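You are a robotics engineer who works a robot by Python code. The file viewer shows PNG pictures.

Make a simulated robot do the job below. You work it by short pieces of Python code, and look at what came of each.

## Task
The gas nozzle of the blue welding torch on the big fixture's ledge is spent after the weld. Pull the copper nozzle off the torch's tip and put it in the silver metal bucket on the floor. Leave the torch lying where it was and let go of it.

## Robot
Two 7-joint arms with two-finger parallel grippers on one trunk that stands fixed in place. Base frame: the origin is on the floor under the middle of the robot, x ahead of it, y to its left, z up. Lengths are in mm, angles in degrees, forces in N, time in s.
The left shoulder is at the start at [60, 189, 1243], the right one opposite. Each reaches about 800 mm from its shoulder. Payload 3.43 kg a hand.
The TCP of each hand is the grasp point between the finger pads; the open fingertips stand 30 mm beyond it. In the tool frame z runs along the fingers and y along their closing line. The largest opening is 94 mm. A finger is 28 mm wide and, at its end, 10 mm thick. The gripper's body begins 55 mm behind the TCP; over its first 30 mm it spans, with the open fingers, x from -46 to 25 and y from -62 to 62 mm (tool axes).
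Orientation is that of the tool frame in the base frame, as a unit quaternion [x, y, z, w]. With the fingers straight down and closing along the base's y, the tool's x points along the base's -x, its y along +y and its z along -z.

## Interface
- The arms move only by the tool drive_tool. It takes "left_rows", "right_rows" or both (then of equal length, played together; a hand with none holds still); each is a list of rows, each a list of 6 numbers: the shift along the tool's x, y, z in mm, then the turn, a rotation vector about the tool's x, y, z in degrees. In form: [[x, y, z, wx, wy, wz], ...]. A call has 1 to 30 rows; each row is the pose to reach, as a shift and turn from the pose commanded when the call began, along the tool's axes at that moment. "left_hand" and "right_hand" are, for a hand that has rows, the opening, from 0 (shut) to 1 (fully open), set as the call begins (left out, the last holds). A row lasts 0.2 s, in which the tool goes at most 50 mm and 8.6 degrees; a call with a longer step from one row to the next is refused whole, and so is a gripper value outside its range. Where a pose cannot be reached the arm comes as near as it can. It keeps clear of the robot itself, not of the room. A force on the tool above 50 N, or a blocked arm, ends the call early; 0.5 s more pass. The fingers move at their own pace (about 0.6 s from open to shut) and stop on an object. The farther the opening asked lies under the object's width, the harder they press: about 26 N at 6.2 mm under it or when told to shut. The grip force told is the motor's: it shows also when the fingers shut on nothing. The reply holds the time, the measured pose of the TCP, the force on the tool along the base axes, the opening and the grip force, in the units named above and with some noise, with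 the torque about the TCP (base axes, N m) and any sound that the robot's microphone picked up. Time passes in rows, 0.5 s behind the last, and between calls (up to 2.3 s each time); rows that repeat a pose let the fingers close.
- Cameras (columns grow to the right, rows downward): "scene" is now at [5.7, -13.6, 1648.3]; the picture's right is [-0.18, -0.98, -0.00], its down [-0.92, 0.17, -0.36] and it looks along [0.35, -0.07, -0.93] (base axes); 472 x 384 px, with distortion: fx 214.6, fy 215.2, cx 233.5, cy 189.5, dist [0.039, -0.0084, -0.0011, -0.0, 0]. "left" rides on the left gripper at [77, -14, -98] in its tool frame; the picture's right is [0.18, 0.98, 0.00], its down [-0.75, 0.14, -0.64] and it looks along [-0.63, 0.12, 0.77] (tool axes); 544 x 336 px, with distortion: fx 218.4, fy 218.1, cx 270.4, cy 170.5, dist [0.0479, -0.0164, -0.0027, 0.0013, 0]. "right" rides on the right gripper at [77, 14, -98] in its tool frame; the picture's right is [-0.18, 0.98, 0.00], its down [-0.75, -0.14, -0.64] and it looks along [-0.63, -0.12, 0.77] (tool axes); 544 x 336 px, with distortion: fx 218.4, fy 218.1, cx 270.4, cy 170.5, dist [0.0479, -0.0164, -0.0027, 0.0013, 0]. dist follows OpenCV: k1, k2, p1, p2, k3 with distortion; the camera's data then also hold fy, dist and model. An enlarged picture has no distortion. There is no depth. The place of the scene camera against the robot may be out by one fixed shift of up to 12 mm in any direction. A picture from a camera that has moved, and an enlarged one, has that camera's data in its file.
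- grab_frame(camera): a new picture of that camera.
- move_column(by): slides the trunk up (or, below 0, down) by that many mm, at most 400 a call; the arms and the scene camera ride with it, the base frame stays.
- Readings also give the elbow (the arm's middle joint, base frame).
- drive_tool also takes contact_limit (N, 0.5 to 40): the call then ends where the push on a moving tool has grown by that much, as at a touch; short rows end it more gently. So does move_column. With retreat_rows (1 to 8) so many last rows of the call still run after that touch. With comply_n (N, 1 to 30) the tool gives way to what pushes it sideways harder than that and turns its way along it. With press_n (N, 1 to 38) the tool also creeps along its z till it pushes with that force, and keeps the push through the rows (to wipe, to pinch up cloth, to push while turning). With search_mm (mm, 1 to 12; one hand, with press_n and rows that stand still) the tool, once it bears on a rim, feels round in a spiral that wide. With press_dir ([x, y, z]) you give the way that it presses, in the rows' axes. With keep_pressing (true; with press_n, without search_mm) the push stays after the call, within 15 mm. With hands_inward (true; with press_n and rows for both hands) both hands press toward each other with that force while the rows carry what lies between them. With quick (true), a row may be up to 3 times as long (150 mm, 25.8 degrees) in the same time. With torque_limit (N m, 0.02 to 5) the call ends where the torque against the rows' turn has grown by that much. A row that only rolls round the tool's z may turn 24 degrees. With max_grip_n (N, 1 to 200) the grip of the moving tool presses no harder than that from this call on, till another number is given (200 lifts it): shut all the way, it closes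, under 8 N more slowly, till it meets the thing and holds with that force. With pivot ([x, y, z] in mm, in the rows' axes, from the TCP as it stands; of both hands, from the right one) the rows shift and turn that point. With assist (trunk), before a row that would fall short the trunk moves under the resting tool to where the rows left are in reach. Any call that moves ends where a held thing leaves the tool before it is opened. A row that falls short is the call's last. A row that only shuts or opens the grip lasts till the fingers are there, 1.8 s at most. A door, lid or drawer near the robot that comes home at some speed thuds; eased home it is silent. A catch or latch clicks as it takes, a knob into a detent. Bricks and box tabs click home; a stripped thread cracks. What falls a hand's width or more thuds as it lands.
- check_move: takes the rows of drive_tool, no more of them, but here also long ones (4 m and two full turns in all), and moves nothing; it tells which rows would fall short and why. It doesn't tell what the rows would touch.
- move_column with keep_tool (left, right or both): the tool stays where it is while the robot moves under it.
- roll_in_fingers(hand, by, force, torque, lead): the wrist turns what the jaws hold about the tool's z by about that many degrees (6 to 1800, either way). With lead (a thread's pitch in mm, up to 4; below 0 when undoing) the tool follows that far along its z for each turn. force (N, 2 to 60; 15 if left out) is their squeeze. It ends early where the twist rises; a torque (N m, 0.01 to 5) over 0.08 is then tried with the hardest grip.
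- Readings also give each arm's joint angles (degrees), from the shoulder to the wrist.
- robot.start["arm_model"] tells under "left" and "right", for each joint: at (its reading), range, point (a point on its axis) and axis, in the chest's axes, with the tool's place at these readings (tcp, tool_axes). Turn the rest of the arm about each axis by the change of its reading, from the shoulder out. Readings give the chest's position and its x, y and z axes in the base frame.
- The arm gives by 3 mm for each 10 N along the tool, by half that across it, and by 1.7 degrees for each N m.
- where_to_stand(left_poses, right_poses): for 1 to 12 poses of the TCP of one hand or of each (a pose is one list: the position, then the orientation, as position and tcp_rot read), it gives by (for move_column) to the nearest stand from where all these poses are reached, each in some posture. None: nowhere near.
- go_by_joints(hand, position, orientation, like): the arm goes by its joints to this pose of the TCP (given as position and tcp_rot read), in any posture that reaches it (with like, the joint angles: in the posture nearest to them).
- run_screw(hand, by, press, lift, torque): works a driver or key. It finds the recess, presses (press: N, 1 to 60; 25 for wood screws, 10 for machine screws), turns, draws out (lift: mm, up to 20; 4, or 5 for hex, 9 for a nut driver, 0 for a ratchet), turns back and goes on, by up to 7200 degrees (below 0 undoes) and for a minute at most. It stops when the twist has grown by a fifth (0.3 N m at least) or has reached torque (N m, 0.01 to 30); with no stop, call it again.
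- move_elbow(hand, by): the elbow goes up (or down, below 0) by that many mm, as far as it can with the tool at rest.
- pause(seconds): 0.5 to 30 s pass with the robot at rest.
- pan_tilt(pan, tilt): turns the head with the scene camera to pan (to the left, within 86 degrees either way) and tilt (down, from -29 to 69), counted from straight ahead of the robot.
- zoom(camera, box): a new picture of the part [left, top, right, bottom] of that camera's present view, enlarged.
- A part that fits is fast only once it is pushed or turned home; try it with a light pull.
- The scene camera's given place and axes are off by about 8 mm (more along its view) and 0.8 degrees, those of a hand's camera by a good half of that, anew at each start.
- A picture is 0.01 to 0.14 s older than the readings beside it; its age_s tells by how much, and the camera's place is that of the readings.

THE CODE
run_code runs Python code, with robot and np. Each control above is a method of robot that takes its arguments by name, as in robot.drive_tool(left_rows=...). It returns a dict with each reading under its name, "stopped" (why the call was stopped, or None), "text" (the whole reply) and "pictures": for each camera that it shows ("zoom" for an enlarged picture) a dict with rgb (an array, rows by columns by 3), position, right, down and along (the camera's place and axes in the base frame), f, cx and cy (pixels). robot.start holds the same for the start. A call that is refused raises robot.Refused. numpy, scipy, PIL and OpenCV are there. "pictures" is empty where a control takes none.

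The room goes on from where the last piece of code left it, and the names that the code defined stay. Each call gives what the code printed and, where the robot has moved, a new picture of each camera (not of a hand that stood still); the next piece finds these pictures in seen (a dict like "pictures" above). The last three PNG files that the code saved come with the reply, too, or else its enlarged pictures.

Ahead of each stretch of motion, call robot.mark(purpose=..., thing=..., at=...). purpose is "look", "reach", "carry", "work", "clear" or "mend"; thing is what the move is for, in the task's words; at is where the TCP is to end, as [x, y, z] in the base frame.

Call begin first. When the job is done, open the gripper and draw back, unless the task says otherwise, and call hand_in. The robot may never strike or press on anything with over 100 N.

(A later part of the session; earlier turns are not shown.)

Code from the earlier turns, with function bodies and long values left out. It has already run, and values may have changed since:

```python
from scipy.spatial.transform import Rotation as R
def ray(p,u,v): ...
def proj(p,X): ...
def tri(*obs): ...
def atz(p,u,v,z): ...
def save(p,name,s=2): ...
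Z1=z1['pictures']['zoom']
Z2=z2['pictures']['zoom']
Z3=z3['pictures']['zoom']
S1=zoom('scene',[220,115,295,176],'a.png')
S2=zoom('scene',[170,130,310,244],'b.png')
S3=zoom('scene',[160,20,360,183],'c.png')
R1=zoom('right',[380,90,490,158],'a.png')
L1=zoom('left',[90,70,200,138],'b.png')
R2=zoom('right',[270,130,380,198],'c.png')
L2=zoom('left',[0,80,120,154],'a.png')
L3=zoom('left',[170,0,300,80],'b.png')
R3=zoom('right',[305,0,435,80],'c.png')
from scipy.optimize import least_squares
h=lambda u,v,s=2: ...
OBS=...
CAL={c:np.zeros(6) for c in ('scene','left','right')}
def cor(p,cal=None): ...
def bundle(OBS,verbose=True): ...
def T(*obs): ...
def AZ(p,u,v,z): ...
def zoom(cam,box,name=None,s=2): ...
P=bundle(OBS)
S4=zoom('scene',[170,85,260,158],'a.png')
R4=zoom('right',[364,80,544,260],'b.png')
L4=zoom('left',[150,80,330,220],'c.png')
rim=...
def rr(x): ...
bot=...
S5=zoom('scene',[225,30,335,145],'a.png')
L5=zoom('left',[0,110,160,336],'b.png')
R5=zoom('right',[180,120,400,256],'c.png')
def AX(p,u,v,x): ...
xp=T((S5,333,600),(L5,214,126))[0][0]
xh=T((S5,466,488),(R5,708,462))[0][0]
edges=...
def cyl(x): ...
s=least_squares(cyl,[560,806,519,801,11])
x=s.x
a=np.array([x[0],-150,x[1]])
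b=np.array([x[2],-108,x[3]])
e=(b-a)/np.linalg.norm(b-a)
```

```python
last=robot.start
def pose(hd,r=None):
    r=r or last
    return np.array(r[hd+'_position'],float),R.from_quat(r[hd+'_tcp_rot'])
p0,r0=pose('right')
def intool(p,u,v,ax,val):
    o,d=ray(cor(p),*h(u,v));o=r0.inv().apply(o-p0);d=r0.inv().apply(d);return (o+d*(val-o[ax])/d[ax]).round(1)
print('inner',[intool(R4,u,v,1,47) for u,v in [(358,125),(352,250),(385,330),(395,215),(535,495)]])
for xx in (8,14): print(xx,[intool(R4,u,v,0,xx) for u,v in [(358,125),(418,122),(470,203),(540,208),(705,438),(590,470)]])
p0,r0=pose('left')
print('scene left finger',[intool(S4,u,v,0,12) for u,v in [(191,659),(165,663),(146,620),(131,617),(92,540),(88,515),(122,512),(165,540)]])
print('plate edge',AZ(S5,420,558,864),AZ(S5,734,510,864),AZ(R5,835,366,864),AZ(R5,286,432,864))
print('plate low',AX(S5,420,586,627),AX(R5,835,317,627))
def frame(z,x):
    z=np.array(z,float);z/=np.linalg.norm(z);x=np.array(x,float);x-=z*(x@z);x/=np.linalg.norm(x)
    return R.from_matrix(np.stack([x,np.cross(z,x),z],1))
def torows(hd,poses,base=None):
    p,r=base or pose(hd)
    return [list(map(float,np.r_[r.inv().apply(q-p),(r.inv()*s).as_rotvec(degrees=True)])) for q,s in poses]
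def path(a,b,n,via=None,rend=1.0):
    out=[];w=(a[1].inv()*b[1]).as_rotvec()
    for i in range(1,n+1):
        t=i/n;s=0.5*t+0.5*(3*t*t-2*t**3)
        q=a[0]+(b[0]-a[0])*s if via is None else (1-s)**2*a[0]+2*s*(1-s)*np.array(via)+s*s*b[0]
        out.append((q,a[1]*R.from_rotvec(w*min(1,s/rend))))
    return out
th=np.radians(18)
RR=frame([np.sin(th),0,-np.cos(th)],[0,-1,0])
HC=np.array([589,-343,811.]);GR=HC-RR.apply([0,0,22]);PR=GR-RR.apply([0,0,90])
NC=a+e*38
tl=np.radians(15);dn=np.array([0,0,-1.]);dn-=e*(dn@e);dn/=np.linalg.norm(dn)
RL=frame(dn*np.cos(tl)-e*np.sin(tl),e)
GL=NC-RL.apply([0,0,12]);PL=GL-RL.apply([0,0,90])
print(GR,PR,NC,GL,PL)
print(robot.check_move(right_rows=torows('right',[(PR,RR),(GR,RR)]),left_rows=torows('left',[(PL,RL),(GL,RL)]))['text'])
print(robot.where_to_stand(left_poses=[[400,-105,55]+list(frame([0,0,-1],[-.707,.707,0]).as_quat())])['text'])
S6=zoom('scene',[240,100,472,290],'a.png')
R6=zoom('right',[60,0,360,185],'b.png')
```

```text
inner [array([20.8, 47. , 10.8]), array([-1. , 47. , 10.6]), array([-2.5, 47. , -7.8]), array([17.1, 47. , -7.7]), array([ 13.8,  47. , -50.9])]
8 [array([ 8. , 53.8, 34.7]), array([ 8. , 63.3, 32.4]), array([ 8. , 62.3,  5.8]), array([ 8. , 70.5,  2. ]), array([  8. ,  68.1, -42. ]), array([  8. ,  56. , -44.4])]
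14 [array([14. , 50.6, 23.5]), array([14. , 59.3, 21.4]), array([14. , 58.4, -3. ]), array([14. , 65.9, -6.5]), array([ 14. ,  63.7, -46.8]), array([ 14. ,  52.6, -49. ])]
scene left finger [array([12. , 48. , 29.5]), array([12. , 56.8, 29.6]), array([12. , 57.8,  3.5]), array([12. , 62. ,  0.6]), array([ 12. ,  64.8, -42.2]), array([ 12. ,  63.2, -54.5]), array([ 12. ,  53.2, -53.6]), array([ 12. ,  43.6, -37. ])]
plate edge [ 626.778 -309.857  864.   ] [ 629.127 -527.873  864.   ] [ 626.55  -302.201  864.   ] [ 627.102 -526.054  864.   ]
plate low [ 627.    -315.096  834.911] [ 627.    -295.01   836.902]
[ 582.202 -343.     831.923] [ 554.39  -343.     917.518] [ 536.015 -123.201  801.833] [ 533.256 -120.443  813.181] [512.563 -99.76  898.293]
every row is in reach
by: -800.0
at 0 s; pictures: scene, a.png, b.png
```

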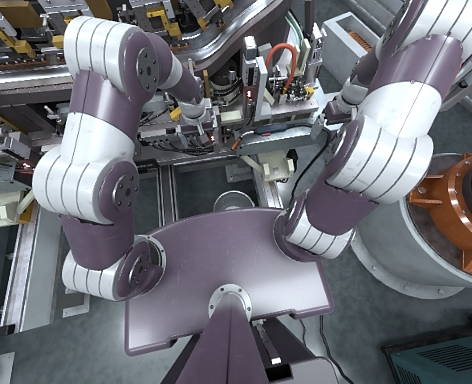

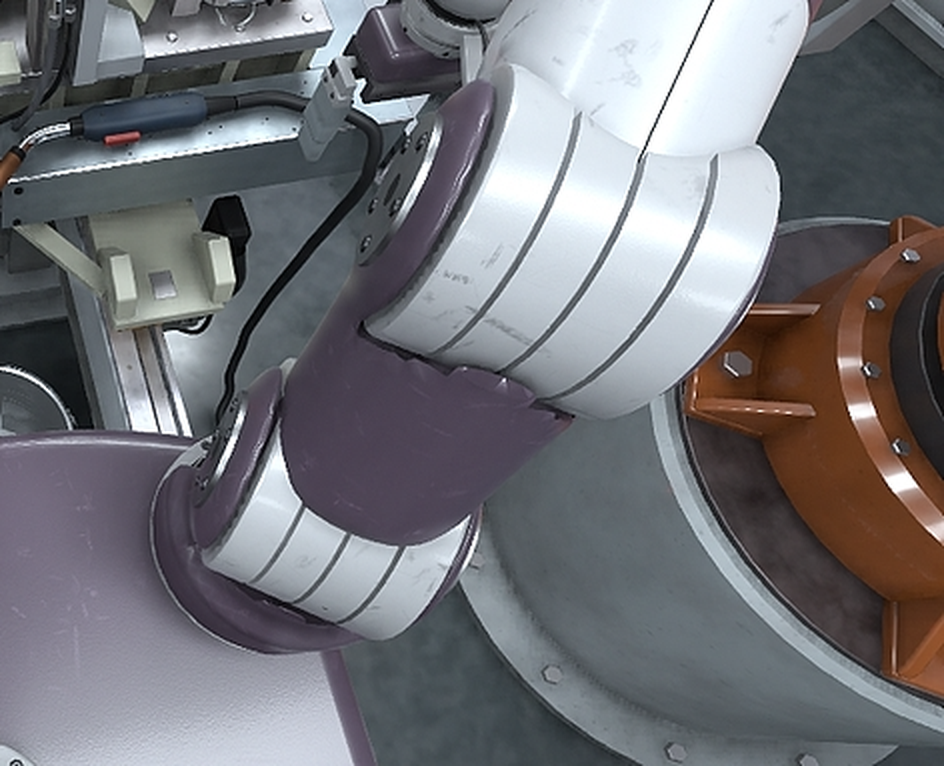

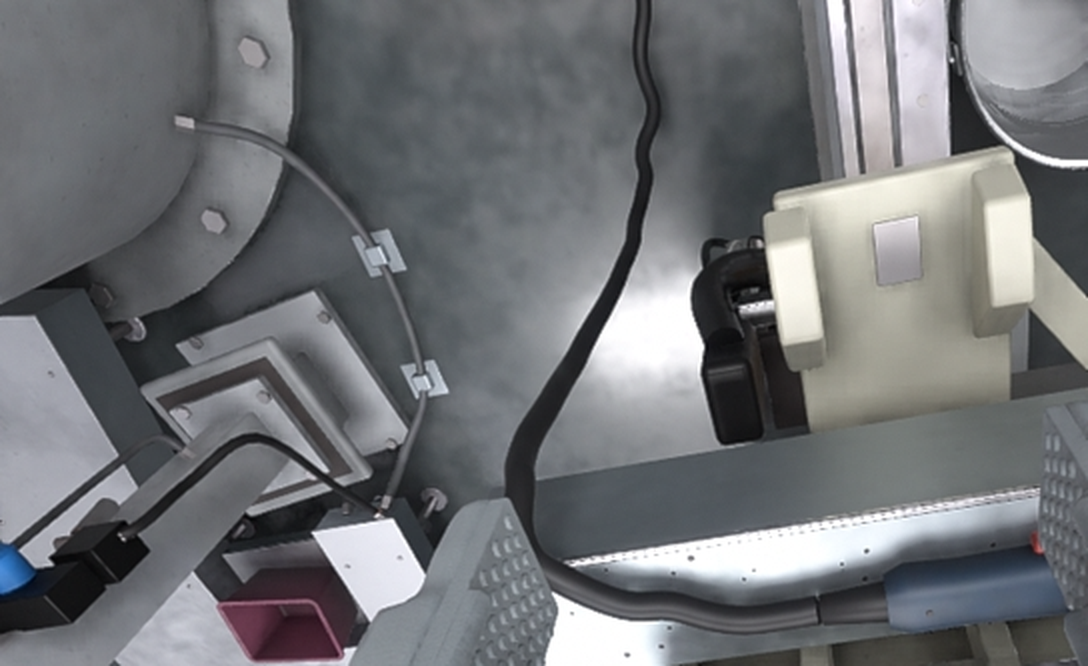

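```python
for l,r_ in zip([(384,401),(370,455),(354,516),(380,379),(314,566)],[(970,300),(1022,335),(1080,373),(938,285),(1100,400)]): print(T((L4,*l),(R4,*r_)))
print('col',AX(L4,523,394,566),AX(L4,380,379,566),AX(S4,440,245,570))
print('cable',T((S6,232,365),(R6,636,225)))
BOX={'ledge':[543,633,-640,-135,686,792],'plate':[627,900,-528,-70,835,864],'foot':[610,680,-300,-245,863,890],'post':[603,660,-246,-221,861,1107],
'colR':[604,680,-215,-160,960,1200],'cab':[600,630,-210,-145,790,960],'colL':[564,640,-56,-2,790,1030],'postL':[628,680,-74,-50,600,910],'cream':[619,670,-170,-79,850,880],
'cylL':[580,640,-55,-15,600,800],'bracket':[418,560,-410,-240,520,648]}
def handpts(hd,w):
    g=lambda a,b,n:np.linspace(a,b,n)
    def bx(x0,x1,y0,y1,z0,z1,n=6): return np.array(np.meshgrid(g(x0,x1,n),g(y0,y1,n),g(z0,z1,n))).reshape(3,-1).T
    o={}
    o['fing']=np.vstack([b_*[1,s,1] for s in(1,-1) for b_ in (bx(-14,14,w/2,w/2+10,2,30),bx(-14,14,w/2,w/2+18,-55,2))])
    o['body']=bx(-46,30,-62,62,-125,-55,12)
    cy=14 if hd=='right' else -14
    o['cam']=bx(58,98,cy-20,cy+20,-125,-85)
    o['wrist']=np.array([[52*np.cos(t),52*np.sin(t),z] for t in g(0,6.28,24) for z in g(-260,-125,8)])
    return o
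def clear(hd,poses,w,lim=25):
    hp=handpts(hd,w);out={}
    for q,s in poses:
        for k,pts in hp.items():
            X=q+s.apply(pts)
            for n,b_ in BOX.items():
                lo,hi=np.array(b_[::2]),np.array(b_[1::2]);d=np.maximum(lo-X,X-hi)
                dd=(np.linalg.norm(np.maximum(d,0),axis=1)+np.minimum(d.max(1),0)).min()
                if dd<lim: out[k,n]=round(float(min(dd,out.get((k,n),1e9))),1)
    return out
tl=np.radians(20)
RL=frame([np.sin(tl),0,-np.cos(tl)],e)
NC=a+e*40
GL=NC-RL.apply([0,0,16]);PL=GL-RL.apply([0,0,70])
print(GL,PL,clear('left',[(GL,RL)],44),clear('left',[(GL,RL)],21))
GR=np.array([589,-343,813.])-RR.apply([0,0,23]);PR=GR-RR.apply([0,0,70])
print(GR,PR,clear('right',[(GR,RR)],52))
pl=path(pose('left'),(PL,RL),16,via=[455,-110,990]);pr=path(pose('right'),(PR,RR),16,via=[510,-350,1030])
print(clear('left',pl,94,50),clear('right',pr,56,50))
rl,rr_=torows('left',pl),torows('right',pr)
print(robot.check_move(left_rows=rl,right_rows=rr_)['text'])
print(max(np.degrees((pr[i][1].inv()*pr[i+1][1]).magnitude()) for i in range(15)))
```

```text
(array([578.663, -51.84 , 877.913]), [0.2, 0.2])
(array([578.801, -50.554, 901.44 ]), [0.1, 0.1])
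(array([578.714, -49.28 , 924.89 ]), [0.3, 0.3])
(array([579.339, -55.4  , 866.292]), [0.7, 0.7])
(array([579.362, -54.91 , 940.394]), [1.9, 1.9])
col [566.    -11.988 881.75 ] [566.    -51.643 883.992] [ 570.     -42.065 1016.454]
cable (array([ 548.969, -618.805,   -6.569]), [10.1, 10.1])
[ 529.131 -121.79   816.73 ] [ 505.19  -121.79   882.508] {('fing', 'ledge'): 9.2, ('body', 'colL'): 24.0} {('fing', 'ledge'): 1.5, ('body', 'colL'): 24.0}
[ 581.893 -343.     834.874] [ 560.261 -343.     901.448] {('fing', 'ledge'): 3.2, ('fing', 'plate'): 2.6, ('body', 'foot'): 12.1}
{('body', 'colL'): 35.6, ('fing', 'colL'): 24.5} {('fing', 'foot'): 29.3, ('fing', 'plate'): 29.7}
every row is in reach
7.119870714061671
at 0 s; pictures: scene
```

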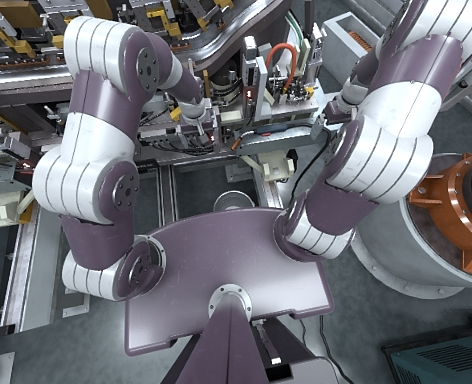

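```python
def show(r):
    global last
    last=r;print(r['text'])
robot.mark(purpose='reach',thing='blue welding torch handle (right hand) and copper nozzle (left hand)',at=[float(v) for v in GR])
show(robot.drive_tool(left_rows=rl,right_rows=rr_,left_hand=46/94,right_hand=54/94))
CMD={'left':(PL,RL),'right':(PR,RR)}
R7=zoom('right',[150,60,390,208],'a.png')
L7=zoom('left',[150,60,390,208],'b.png')
S7=zoom('scene',[205,90,325,188],'c.png')
```

```text
time: 4.5
left_position: [505.6, -122.7, 883.2]
left_tcp_rot: [0.382, 0.908, 0.067, 0.16]
left_ft_force: [-0.6, 0.0, -0.2]
left_ft_torque: [0.0, 0.03, 0.02]
left_grip_width: 46.3
left_finger_force: 0.1
left_joint angles: [-39.6, 66.9, 18.1, 61.7, -36.6, 21.5, 26.8]
left_elbow: [295.8, -6.1, 1284.3]
right_position: [561.7, -345.6, 900.8]
right_tcp_rot: [0.7, -0.698, 0.109, -0.106]
right_ft_force: [-0.3, -0.1, 0.6]
right_ft_torque: [0.02, -0.01, 0.02]
right_grip_width: 54.2
right_finger_force: 0.1
right_joint angles: [19.4, 53.3, 35.2, 58.5, 19.9, 16.9, -127.8]
right_elbow: [331.4, -285.0, 1304.0]
left joints allow a turn about the tool's z of: [200.0, -160.0]
right joints allow a turn about the tool's z of: [310.0, -50.0]
trunk travel left (down, up): [-815.0, 175.0]
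chest position: [2.9, -2.1, 1242.9]
chest axes: [[1.0, 0.0, -0.0022], [0.0, 1.0, 0.0014], [0.0022, -0.0014, 1.0]]
head pan, tilt: [-10.5, 68.8]
at 4 s; pictures: scene, right, left, a.png, b.png, c.png
```

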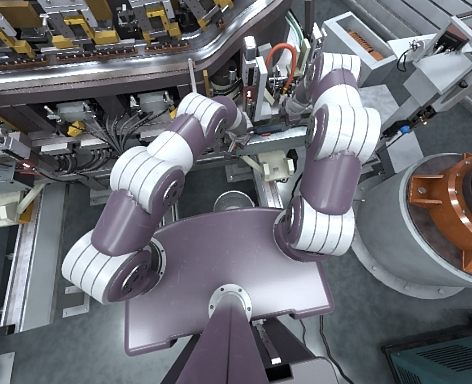

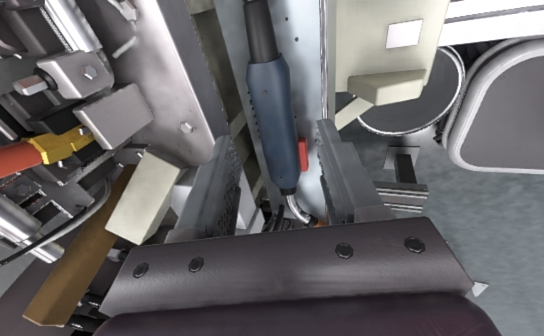

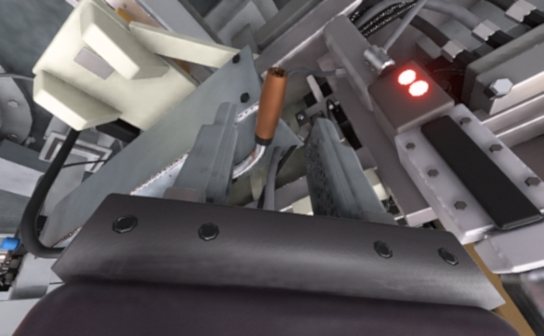

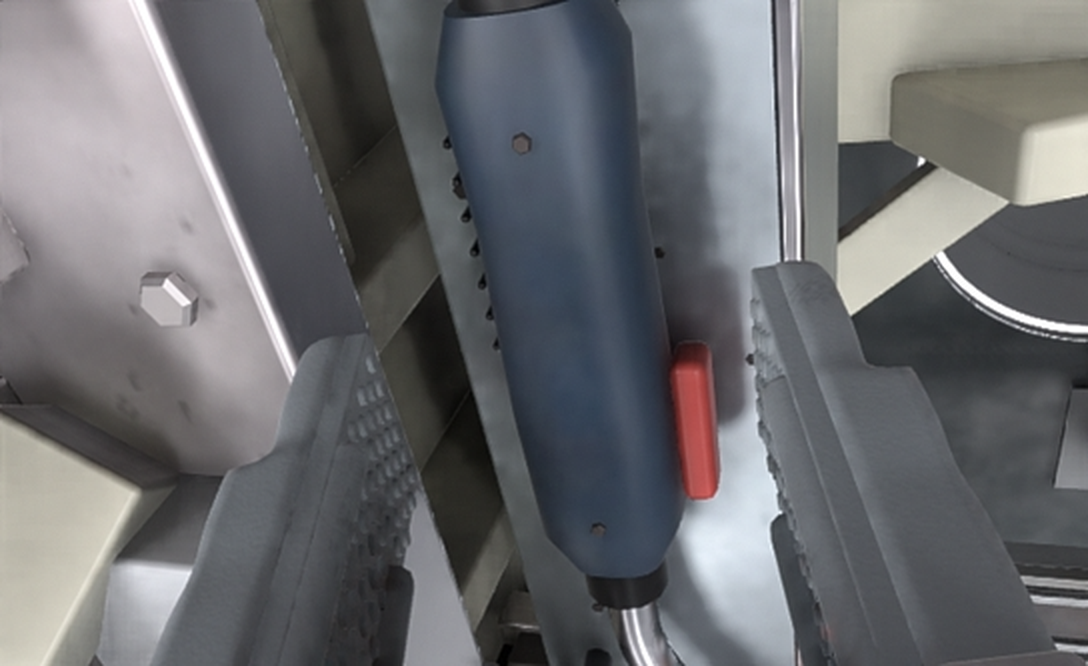

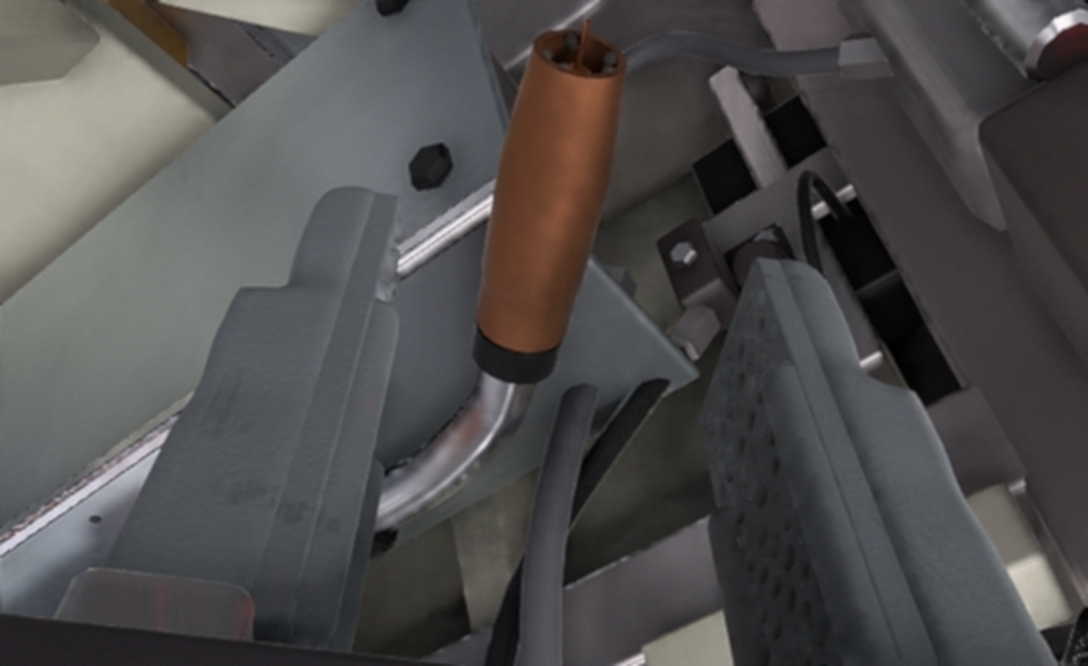

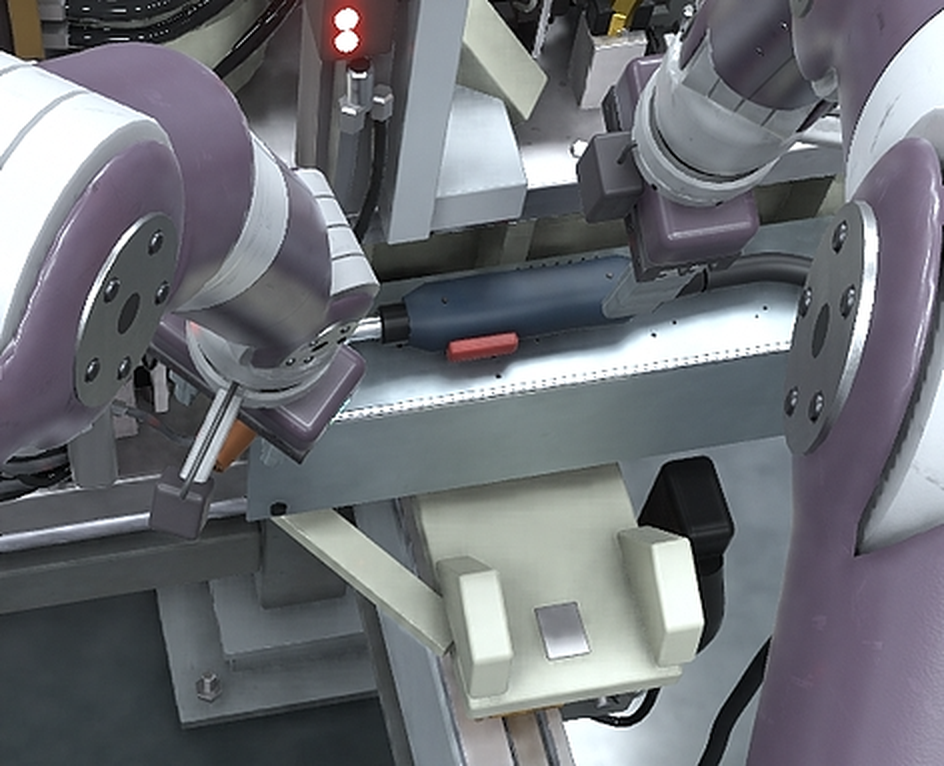

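```python
print(proj(cor(S7),np.array([R7['position'],L7['position']]))*2, S7['position'])
OBS['bolt1'].append((L7,431,165));OBS['wire'].append((L7,588,21));OBS['scrF'].append((R7,598,528));OBS['scrB'].append((R7,521,143))
OBS['spD'].append((R7,659,253));OBS['spA']+= [(R7,751,359),(L7,96,519)]
OBS['pb']=[(S5,464,519),(R5,726,417),(R7,165,300)]
OBS['plug']=[(S4,524,598),(R4,759,192),(L4,424,236),(L7,862,58)]
OBS['lb']=[(S1,144,265),(L7,683,254)]
OBS['lc']=[(S1,167,185),(L7,698,374)]
OBS['led']=[(S4,443,545),(R4,972,231),(L4,482,321)]
OBS['ledR']=[(S5,262,410),(L5,54,482)]
OBS['ntip']=[(S1,151,431),(L1,857,224),(L7,579,54)]
OBS.pop('nbase')
P=bundle(OBS)
edges.append((L7,[(476,320),(486,240),(496,180),(563,335),(587,260),(604,200)]))
s=least_squares(cyl,[560,806,519,801,11]);print(s.x,np.round(s.fun,1))
x=s.x;a=np.array([x[0],-150,x[1]]);b=np.array([x[2],-108,x[3]]);e=(b-a)/np.linalg.norm(b-a);print(e,np.degrees(np.arctan2(e[1],e[0])))
p0,r0=pose('right')
for (u1,v1),(u2,v2) in [((436,85),(633,45)),((458,160),(639,130)),((478,240),(648,210)),((497,340),(666,310)),((515,430),(678,400))]:
    A,B=intool(R7,u1,v1,2,93),intool(R7,u2,v2,2,93);print('handle',A,B,'mid',(A+B)/2,'w',B[1]-A[1],p0+r0.apply((A+B)/2))
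print('trigger',intool(R7,693,343,2,88))
print('plate top edge',AZ(R7,225,190,P['pb'][2]-4),'low edge',AX(R7,320,190,AZ(R7,225,190,P['pb'][2]-4)[0]))
S8=zoom('scene',[265,70,335,127],'a.png')
```

```text
[[851.917 155.062]
 [188.887 494.179]] [   6.6  -14.  1648.3]
{'scene': array([ 4.716,  1.479,  0.298,  0.264,  0.07 , -0.109]), 'left': array([-1.692,  6.105,  4.942, -0.11 ,  0.266,  0.385]), 'right': array([-3.802, -1.821, -4.406, -0.141,  0.015, -0.121])}
bolt1 [ 547.4 -153.6  765.4] [0.4, 0.2, 0.1, 0.3]
bolt2 [ 547.2 -153.7  693.7] [0.3, 0.4, 0.1]
wire [ 520.9 -102.9  797.1] [0.5, 0.1, 0.4, 0.2]
corner [ 549.9 -134.1  681.3] [0.2, 0.1, 0.2]
scrF [ 595.3 -258.9  821. ] [0.4, 0.3, 0.1]
scrB [ 594.9 -358.8  821.3] [0.1, 0.0, 0.1]
spA [ 560.7 -287.9  786.7] [0.2, 0.1, 0.1, 0.2]
spB [ 572.2 -387.8  786.6] [0.2, 0.2]
spC [ 579.  -402.8  786.4] [0.2, 0.2]
spD [ 580.6 -317.3  787.1] [0.3, 0.1, 0.2, 0.0]
fb [ 725.7 -134.6   40.6] [0.2, 0.2]
fc [697.3 -99.7  17.3] [0.6, 0.6]
ntip [ 519.8 -106.2  804.8] [0.9, 0.6, 0.3]
neck0 [ 596.1 -222.   805.2] [0.6, 0.6]
pb [ 655.8 -348.8  861.6] [1.1, 0.5, 0.6]
plug [598.  -61.4 758.3] [0.3, 0.2, 0.1, 0.2]
lb [ 625.  -123.   756.5] [0.1, 0.1]
lc [ 639.3 -134.6  785.2] [0.0, 0.0]
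led [575.1 -28.6 841.6] [0.4, 0.3, 0.2]
ledR [ 616.3 -190.5 1023.7] [0.3, 0.3]
[567.65  801.447 525.557 797.704  10.478] [-0.9 -0.1 -0.2 -1.   0.3  0.8 -0.1  0.4  0.1 -0.1  0.7  1.  -0.9 -0.2
  0.  -0.3  0.4  0.4 -0.8  0.1  0.3  0.2  0.2 -0.2]
[-0.706  0.705 -0.063] 135.0634072949466
handle [ 24.1 -22.1  93. ] [24.4 15.6 93. ] mid [24.25 -3.25 93.  ] w 37.7 [ 592.797 -370.188  813.187]
handle [  9.3 -21.5  93. ] [ 8.6 14.7 93. ] mid [ 8.95 -3.4  93.  ] w 36.2 [ 592.907 -354.888  813.161]
handle [ -8.2 -21.5  93. ] [-8.  14.4 93. ] mid [-8.1  -3.55 93.  ] w 35.9 [ 593.013 -337.838  813.128]
handle [-32.6 -22.8  93. ] [-31.9  15.6  93. ] mid [-32.25  -3.6   93.  ] w 38.4 [ 593.009 -313.688  813.031]
handle [-58.1 -24.   93. ] [-56.4  15.7  93. ] mid [-57.25  -4.15  93.  ] w 39.7 [ 593.48  -288.686  813.081]
trigger [-38.3  20.4  88. ]
plate top edge [ 635.561 -368.021  857.586] low edge [ 635.561 -355.601  830.788]
at 4 s; pictures: a.png
```

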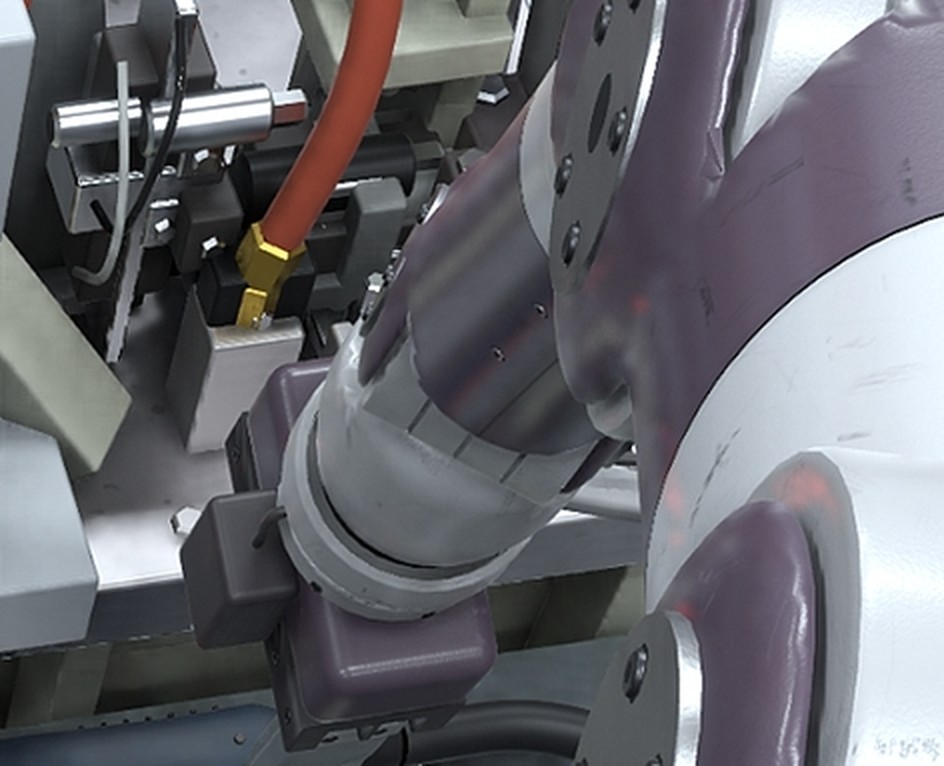

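```python
SYM=[(R7,'right',(372,335),(752,268),1),(R7,'right',(228,470),(912,368),0),(R7,'right',(272,452),(866,365),0),
     (L7,'left',(399,195),(757,258),1),(L7,'left',(240,289),(914,391),0),(L7,'left',(289,286),(862,370),0)]
PO={hd:pose(hd) for hd in('left','right')};WD={hd:last[hd+'_grip_width'] for hd in PO}
def symtri(p,hd,A,B,cal):
    p0,r0=PO[hd];Am=np.zeros((3,3));bb=np.zeros(3);rs=[]
    for (u,v),sg in((A,-1),(B,1)):
        o,d=ray(cor(p,cal),*h(u,v));o=r0.inv().apply(o-p0)*[1,sg,1];d=r0.inv().apply(d)*[1,sg,1]
        M=np.eye(3)-np.outer(d,d);Am+=M;bb+=M@o;rs.append((o,M))
    X=np.linalg.solve(Am,bb);return X.round(1),[round(float(np.linalg.norm(M@(X-o))),1) for o,M in rs]
Z={c:np.zeros(6) for c in CAL}
for p,hd,A,B,t in SYM:
    p0,r0=PO[hd]
    print(hd,WD[hd]/2,symtri(p,hd,A,B,CAL),symtri(p,hd,A,B,Z),intool(p,*A,2,30 if t else 2),intool(p,*B,2,30 if t else 2))
# joint fit, finger features shared by both hands and all views
P0={hd:pose(hd,robot.start) for hd in PO}
FO=[] # picture, pose, opening, side, feature, u, v
for i,(p,hd,A,B,t) in enumerate(SYM):
    FO+=[(p,PO[hd],WD[hd],-1,i%3,*A),(p,PO[hd],WD[hd],1,i%3,*B)]
FO+=[(R4,P0['right'],94.1,1,0,358,125),(R4,P0['right'],94.1,1,1,540,208),(R4,P0['right'],94.1,1,2,470,203),(R5,P0['right'],94.1,-1,0,118,96),
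     (L1,P0['left'],94,-1,0,1031,260),(L1,P0['left'],94,-1,1,577,445),(L1,P0['left'],94,-1,2,712,436),
     (S4,P0['left'],94,1,0,191,659)]
def bundle2():
    names=[n for n in OBS if n!='ntip']
    X0=[T(*OBS[n])[0] for n in names]
    sig={'scene':np.array([7,7,9,.5,.5,.5]),'left':np.array([3,3,4,.3,.3,.3]),'right':np.array([3,3,4,.3,.3,.3])}
    def res(x):
        cal={c:x[6*i:6*i+6] for i,c in enumerate(sig)}
        r=[cal[c]/sig[c] for c in sig];cache={}
        def C(p):
            if id(p) not in cache: cache[id(p)]=cor(p,cal)
            return cache[id(p)]
        F=x[18:27].reshape(3,3)
        for j,n in enumerate(names):
            for p,u,v in OBS[n]: r.append((proj(C(p),x[27+3*j:30+3*j])[0]-h(u,v))/(p['f']*0.002))
        r.append([(F[0,2]-30)/1.,F[0,1]/1.])
        for p,(q,s),w,sg,k,u,v in FO:
            X=q+s.apply([F[k,0],sg*(w/2+F[k,1]),F[k,2]]);r.append((proj(C(p),X)[0]-h(u,v))/(p['f']*0.004))
        return np.concatenate(r)
    s=least_squares(res,np.r_[np.zeros(18),10,0,30,12,17,0,12,10,3,np.ravel(X0)])
    for i,c in enumerate(sig): CAL[c]=s.x[6*i:6*i+6]
    print(CAL,s.x[18:27],s.fun[-2*len(FO):].round(1))
    P={n:s.x[27+3*j:30+3*j] for j,n in enumerate(names)}
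    for n in names: print(n,P[n].round(1),T(*OBS[n])[1])
    return P
P=bundle2()
s=least_squares(cyl,[560,806,519,801,11]);print(s.x,np.round(s.fun,1))
x=s.x;a=np.array([x[0],-150,x[1]]);b=np.array([x[2],-108,x[3]]);e=(b-a)/np.linalg.norm(b-a);print(e,np.degrees(np.arctan2(e[1],e[0])))
p0,r0=pose('right')
for (u1,v1),(u2,v2) in [((436,85),(633,45)),((458,160),(639,130)),((478,240),(648,210)),((497,340),(666,310)),((515,430),(678,400))]:
    A,B=intool(R7,u1,v1,2,101),intool(R7,u2,v2,2,101);print('handle','mid',(A+B)/2,'w',B[1]-A[1],p0+r0.apply((A+B)/2))
print('plate top edge',AZ(R7,225,190,P['pb'][2]-4),'low edge',AX(R7,320,190,AZ(R7,225,190,P['pb'][2]-4)[0]))
```

```text
right 27.1 (array([17.8, 25.2, 13.9]), [0.3, 0.3]) (array([-3.8, 32. , 47.4]), [0.3, 0.3]) [  8.6 -30.3  30. ] [ 9.4 27.1 30. ]
right 27.1 (array([ 19.3,  37.3, -14.4]), [0.0, 0.0]) (array([-1.6, 47.2, 10.9]), [0.1, 0.1]) [  7.6 -46.5   2. ] [ 7.7 42.2  2. ]
right 27.1 (array([ 17.7,  33.7, -10. ]), [0.1, 0.1]) (array([-3.7, 42.6, 16.5]), [0.2, 0.2]) [  9.4 -39.6   2. ] [ 9.1 36.7  2. ]
left 23.15 (array([21. , 21.3, 11.4]), [0.1, 0.1]) (array([27. , 22.2, 16.4]), [0.0, 0.0]) [ 12.8 -22.5  30. ] [12.5 27.4 30. ]
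left 23.15 (array([ 20.9,  33.4, -14. ]), [0.2, 0.2]) (array([ 27.5,  34.3, -11.2]), [0.4, 0.4]) [ 11.3 -37.1   2. ] [11.8 42.5  2. ]
left 23.15 (array([19.3, 29.8, -8.9]), [0.3, 0.3]) (array([25.8, 30.7, -5.8]), [0.5, 0.5]) [ 12.6 -31.8   2. ] [13.5 35.1  2. ]
{'scene': array([3.134, 2.528, 5.971, 0.384, 0.181, 0.154]), 'left': array([-2.072,  4.22 ,  7.683, -0.457, -0.043,  0.718]), 'right': array([-3.141, -4.672, -1.587, -0.253, -0.129,  0.161])} [12.256  0.844 28.704 17.299 11.831 -8.135 14.861  8.158 -1.824] [ 0.2 -1.   1.8 -0.6 -1.   1.2  1.2  0.2  0.4  0.3  0.1 -1.  -2.3  2.2
 -2.9  0.8 -0.7  2.2  0.7  1.9 -0.3  1.9 -0.5  2.3 -0.5  0.5 -3.8 -0.1
  1.6 -0.1 -1.3  0.4  2.4 -2.8  0.2 -4.4  1.8 -3.3 -0.3  1.2]
bolt1 [ 548.3 -155.   763.8] [0.4, 0.2, 0.1, 0.1]
bolt2 [ 548.5 -154.7  692. ] [0.3, 0.4, 0.3]
wire [ 522.2 -104.2  795.2] [0.5, 0.2, 0.6, 0.2]
corner [ 551.4 -135.3  679.7] [0.5, 0.2, 0.5]
scrF [ 595.5 -260.6  819.2] [0.5, 0.2, 0.4]
scrB [ 594.8 -359.5  819.2] [0.2, 0.2, 0.3]
spA [ 560.8 -289.   785. ] [0.2, 0.4, 0.7, 0.1]
spB [ 571.2 -388.3  785.4] [0.1, 0.1]
spC [ 577.8 -403.2  785.3] [0.1, 0.1]
spD [ 580.5 -318.3  785.6] [0.3, 0.1, 0.3, 0.5]
fb [ 738.5 -139.6   17.5] [0.6, 0.6]
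fc [ 710.2 -103.8   -7.1] [0.5, 0.5]
neck0 [ 596.  -223.3  803.8] [0.6, 0.6]
pb [ 655.1 -350.   859.3] [1.3, 0.5, 0.8]
plug [599.3 -63.5 757. ] [0.2, 0.3, 0.4, 0.3]
lb [ 624.3 -125.   756.7] [0.3, 0.3]
lc [ 638.9 -136.6  784.6] [0.2, 0.2]
led [576.7 -30.2 839.6] [0.5, 0.3, 0.2]
ledR [ 615. -192. 1022.] [0.5, 0.5]
[566.779 799.649 525.422 795.656  10.411] [-0.9 -0.1 -0.3 -1.   0.4  0.9 -0.1  0.4  0.1 -0.   0.8  1.1 -1.  -0.4
 -0.1 -0.2  0.5  0.5 -0.8  0.   0.2  0.3  0.2 -0.2]
[-0.7    0.711 -0.068] 134.55777914034888
handle mid [ 22.95  -3.05 101.  ] w 38.5 [ 595.007 -368.919  805.491]
handle mid [  7.3   -3.25 101.  ] w 36.9 [ 595.164 -353.269  805.478]
handle mid [-10.15  -3.45 101.  ] w 36.7 [ 595.317 -335.818  805.458]
handle mid [-34.85  -3.7  101.  ] w 39.2 [ 595.503 -311.118  805.419]
handle mid [-60.45  -4.35 101.  ] w 40.7 [ 596.067 -285.516  805.496]
plate top edge [ 634.89  -368.974  855.283] low edge [ 634.89  -356.622  828.891]
at 4 s; pictures: none, as the robot has not moved
```

```python
BOX={k:list(np.array(v)+[6,6,-2,-2,-6.5,-6.5]) for k,v in BOX.items()}
BOX['colL'][0]=574
th=np.radians(16);RR=frame([np.sin(th),0,-np.cos(th)],[-0.008,-1,0])
GR=np.array([595.2,-346,803.7])-RR.apply([0,0,22])
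print(GR,clear('right',[(GR,RR)],48))
tl=np.radians(17);RL=frame([np.sin(tl),0,-np.cos(tl)],e)
for s_ in (34,38,42):
  for dd in (12,16,20):
    GL=a+e*s_-RL.apply([0,0,dd]);print(s_,dd,GL,clear('left',[(GL,RL)],42),clear('left',[(GL,RL)],20))
def onaxis(p,u,v):
    o,d=ray(cor(p),*h(u,v));return np.linalg.lstsq(np.stack([e,-d],1),o-a,rcond=None)[0][0]
print('nozzle base,tip,taper',onaxis(L7,519,327),onaxis(R1,490,463),onaxis(L7,579,54),onaxis(L7,552,170),onaxis(R1,670,320),'wire',onaxis(L7,588,21))
```

```text
[ 589.136 -346.     824.848] {('fing', 'ledge'): 1.1, ('fing', 'plate'): 2.8, ('body', 'foot'): 6.4}
34 12 [ 539.469 -125.829  808.827] {('fing', 'ledge'): 5.9, ('body', 'colL'): 22.9} {('fing', 'ledge'): -1.7, ('body', 'colL'): 22.9}
34 16 [ 538.3   -125.829  812.652] {('fing', 'ledge'): 7.0, ('body', 'colL'): 23.7} {('fing', 'ledge'): -0.5, ('body', 'colL'): 23.7}
34 20 [ 537.13  -125.829  816.477] {('fing', 'ledge'): 8.2, ('body', 'colL'): 24.5} {('fing', 'ledge'): 3.1, ('body', 'colL'): 24.5}
38 12 [ 536.669 -122.985  808.556] {('fing', 'ledge'): 8.7, ('body', 'colL'): 22.8} {('fing', 'ledge'): 1.1, ('body', 'colL'): 22.8}
38 16 [ 535.5   -122.985  812.382] {('fing', 'ledge'): 9.8, ('body', 'colL'): 23.7} {('fing', 'ledge'): 2.3, ('body', 'colL'): 23.7}
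38 20 [ 534.33  -122.985  816.207] {('fing', 'ledge'): 11.0, ('body', 'colL'): 24.6} {('fing', 'ledge'): 4.4, ('body', 'colL'): 24.6}
42 12 [ 533.869 -120.142  808.286] {('fing', 'ledge'): 11.5, ('body', 'colL'): 23.0} {('fing', 'ledge'): 3.9, ('body', 'colL'): 23.0}
42 16 [ 532.7   -120.142  812.111] {('fing', 'ledge'): 12.6, ('body', 'colL'): 23.8} {('fing', 'ledge'): 5.1, ('body', 'colL'): 23.8}
42 20 [ 531.53  -120.142  815.936] {('fing', 'ledge'): 13.8, ('body', 'colL'): 24.6} {('fing', 'ledge'): 6.7, ('body', 'colL'): 24.6}
nozzle base,tip,taper -5.7476821476311635 -2.8249730570456086 58.11342885121057 34.64455168886212 33.22196508990343 wire 64.06998302183155
at 4 s; pictures: none, as the robot has not moved
```

```python
GL=a+e*38-RL.apply([0,0,16])
pr=path(pose('right'),(GR,RR),10,via=GR-RR.apply([0,0,50]));pl=path(pose('left'),(GL,RL),10,via=GL-RL.apply([0,0,50]))
robot.mark(purpose='reach',thing='blue welding torch handle (right hand) and copper nozzle (left hand)',at=[float(v) for v in GR])
show(robot.drive_tool(left_rows=torows('left',pl),right_rows=torows('right',pr),right_hand=48.5/94,contact_limit=6))
print(GR,GL)
R8=zoom('right',[150,60,390,208],'a.png')
L8=zoom('left',[150,60,390,208],'b.png')
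S8=zoom('scene',[205,90,325,188],'c.png')
```

```text
time: 8.3
left_position: [535.2, -124.3, 812.5]
left_tcp_rot: [0.386, 0.911, 0.058, 0.136]
left_ft_force: [0.3, 0.0, 0.9]
left_ft_torque: [0.01, -0.02, 0.01]
left_grip_width: 46.3
left_finger_force: 0.0
left_joint angles: [-36.9, 90.0, 5.8, 43.2, -21.5, 28.9, 8.8]
left_elbow: [310.3, 1.4, 1192.1]
right_position: [588.9, -343.5, 826.0]
right_tcp_rot: [-0.697, 0.702, -0.102, 0.107]
right_ft_force: [-0.5, -0.4, 0.2]
right_ft_torque: [-0.01, -0.03, 0.04]
right_grip_width: 49.2
right_finger_force: 0.0
right_joint angles: [18.2, 74.9, 25.5, 43.2, 15.2, 21.0, -121.3]
right_elbow: [347.9, -281.7, 1221.0]
left joints allow a turn about the tool's z of: [180.0, -170.0]
right joints allow a turn about the tool's z of: [290.0, -50.0]
trunk travel left (down, up): [-815.0, 175.0]
chest position: [3.2, -2.2, 1242.9]
chest axes: [[1.0, 0.0, -0.0025], [0.0, 1.0, 0.0016], [0.0025, -0.0016, 1.0]]
head pan, tilt: [-10.5, 68.8]
[ 589.136 -346.     824.848] [ 535.5   -122.985  812.382]
at 8 s; pictures: scene, right, left, a.png, b.png, c.png
```

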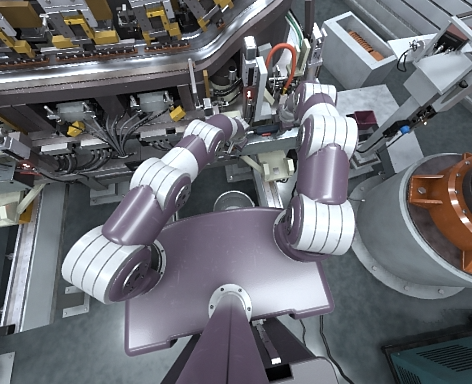

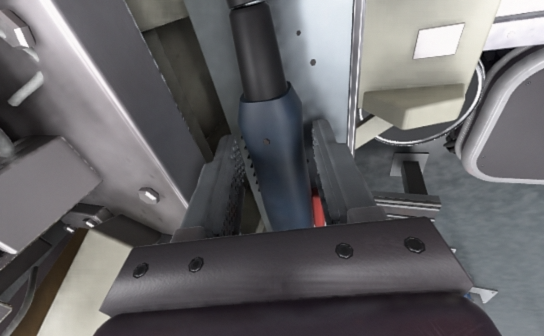

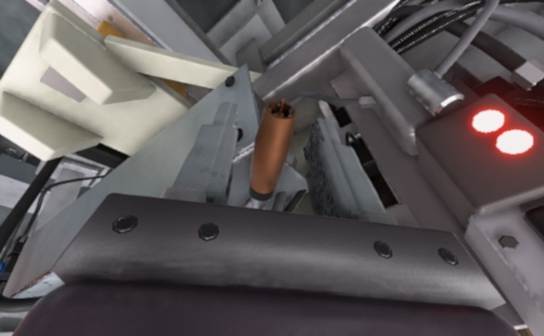

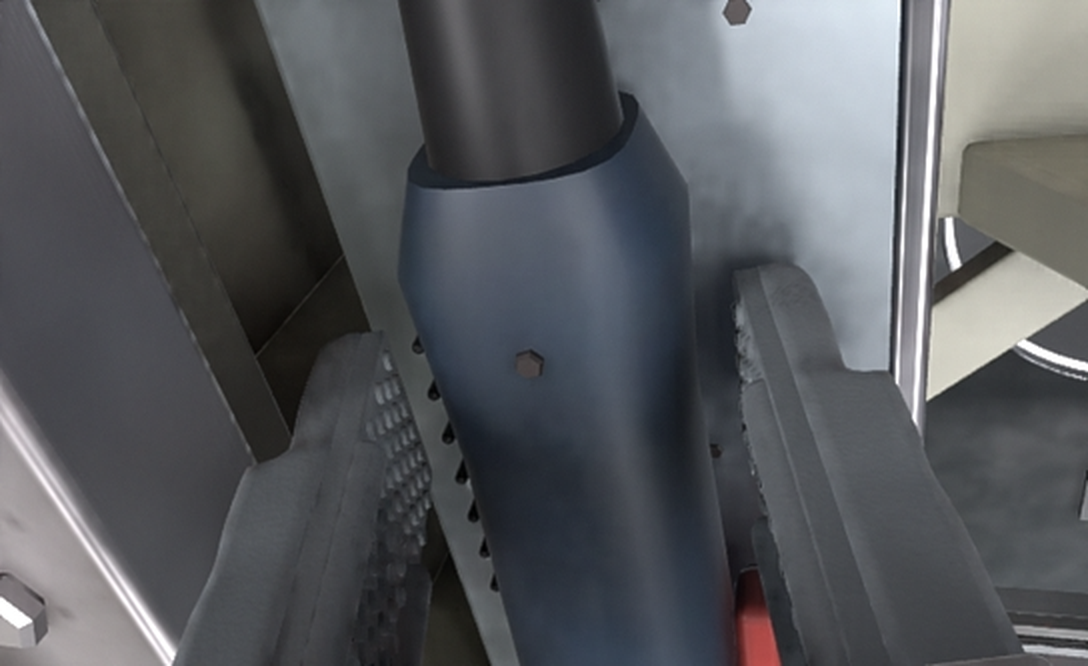

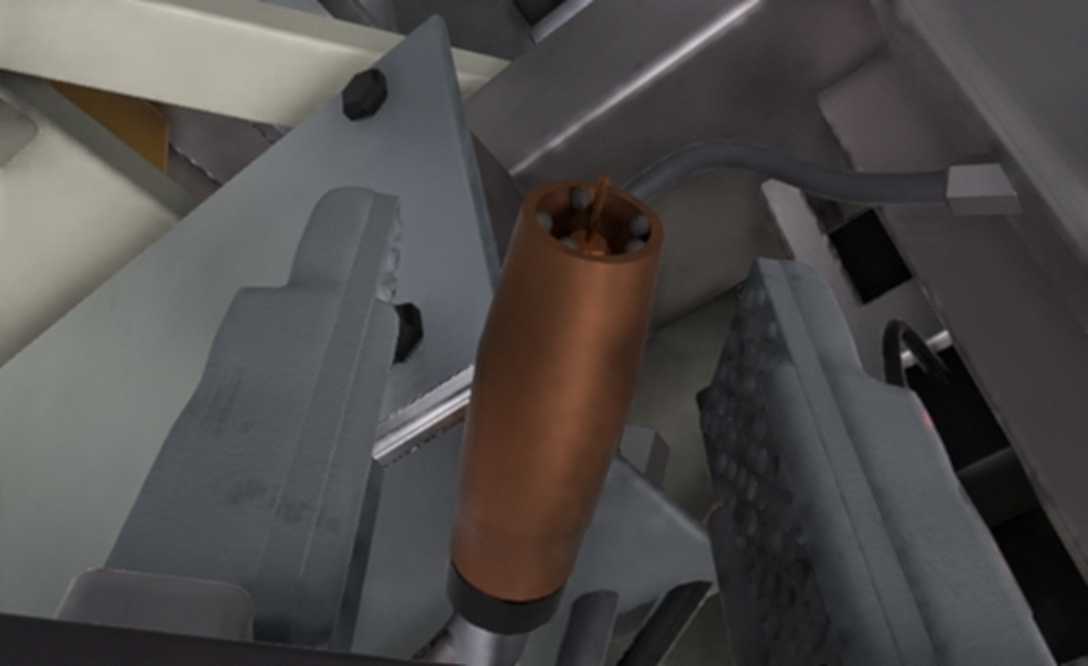

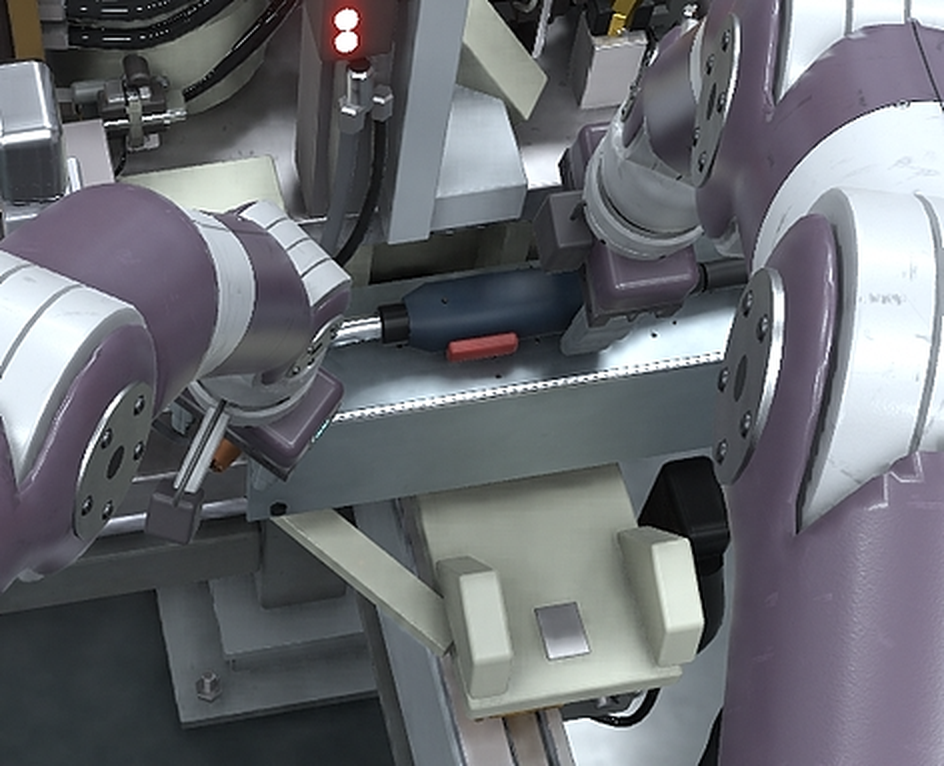

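```python
p0,r0=pose('right');X=T((R7,521,143),(R8,529,363),(R2,470,399));print('screw',X,r0.inv().apply(X[0]-p0))
p0,r0=pose('left');X=T((L7,588,21),(L8,605,176),(L1,898,218));print('wire',X,r0.inv().apply(X[0]-p0))
robot.mark(purpose='reach',thing='blue welding torch handle',at=[float(v) for v in GR])
show(robot.drive_tool(right_rows=[[0,0,1,0,0,0]]*3,right_hand=0))
R9=zoom('right',[150,60,390,208],'a.png')
L9=zoom('left',[150,60,390,208],'b.png')
```

```text
screw (array([ 595.351, -359.388,  817.858]), [0.4, 0.4, 0.2]) [15.914 -3.917  9.577]
wire (array([ 524.27 , -104.914,  790.86 ]), [0.6, 0.5, 0.2]) [25.59   1.419 17.513]
time: 9.2
left_position: [535.1, -124.3, 812.6]
left_tcp_rot: [0.386, 0.911, 0.059, 0.136]
left_ft_force: [-0.1, 0.3, 1.0]
left_mean force: [0.04, -0.18, 0.02]
left_ft_torque: [0.02, -0.01, 0.0]
left_grip_width: 46.3
left_finger_force: 0.1
left_joint angles: [-36.9, 90.1, 5.7, 43.2, -21.5, 28.9, 8.8]
left_elbow: [310.3, 1.4, 1192.1]
right_position: [588.5, -343.7, 824.6]
right_tcp_rot: [-0.698, 0.702, -0.1, 0.1]
right_ft_force: [-1.7, -0.3, 1.1]
right_mean force: [-1.93, -0.76, 1.11]
right_ft_torque: [0.0, 0.07, 0.04]
right_grip_width: 37.5
right_finger_force: 25.8
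right_joint angles: [18.1, 75.9, 24.4, 42.7, 13.4, 22.0, -119.6]
right_elbow: [347.9, -281.3, 1215.5]
right joints allow a turn about the tool's z of: [290.0, -50.0]
trunk travel left (down, up): [-815.0, 175.0]
chest position: [2.7, -2.3, 1242.9]
chest axes: [[1.0, -0.0001, -0.0021], [0.0001, 1.0, 0.0016], [0.0021, -0.0016, 1.0]]
head pan, tilt: [-10.5, 68.8]
at 9 s; pictures: scene, right, a.png, b.png
```

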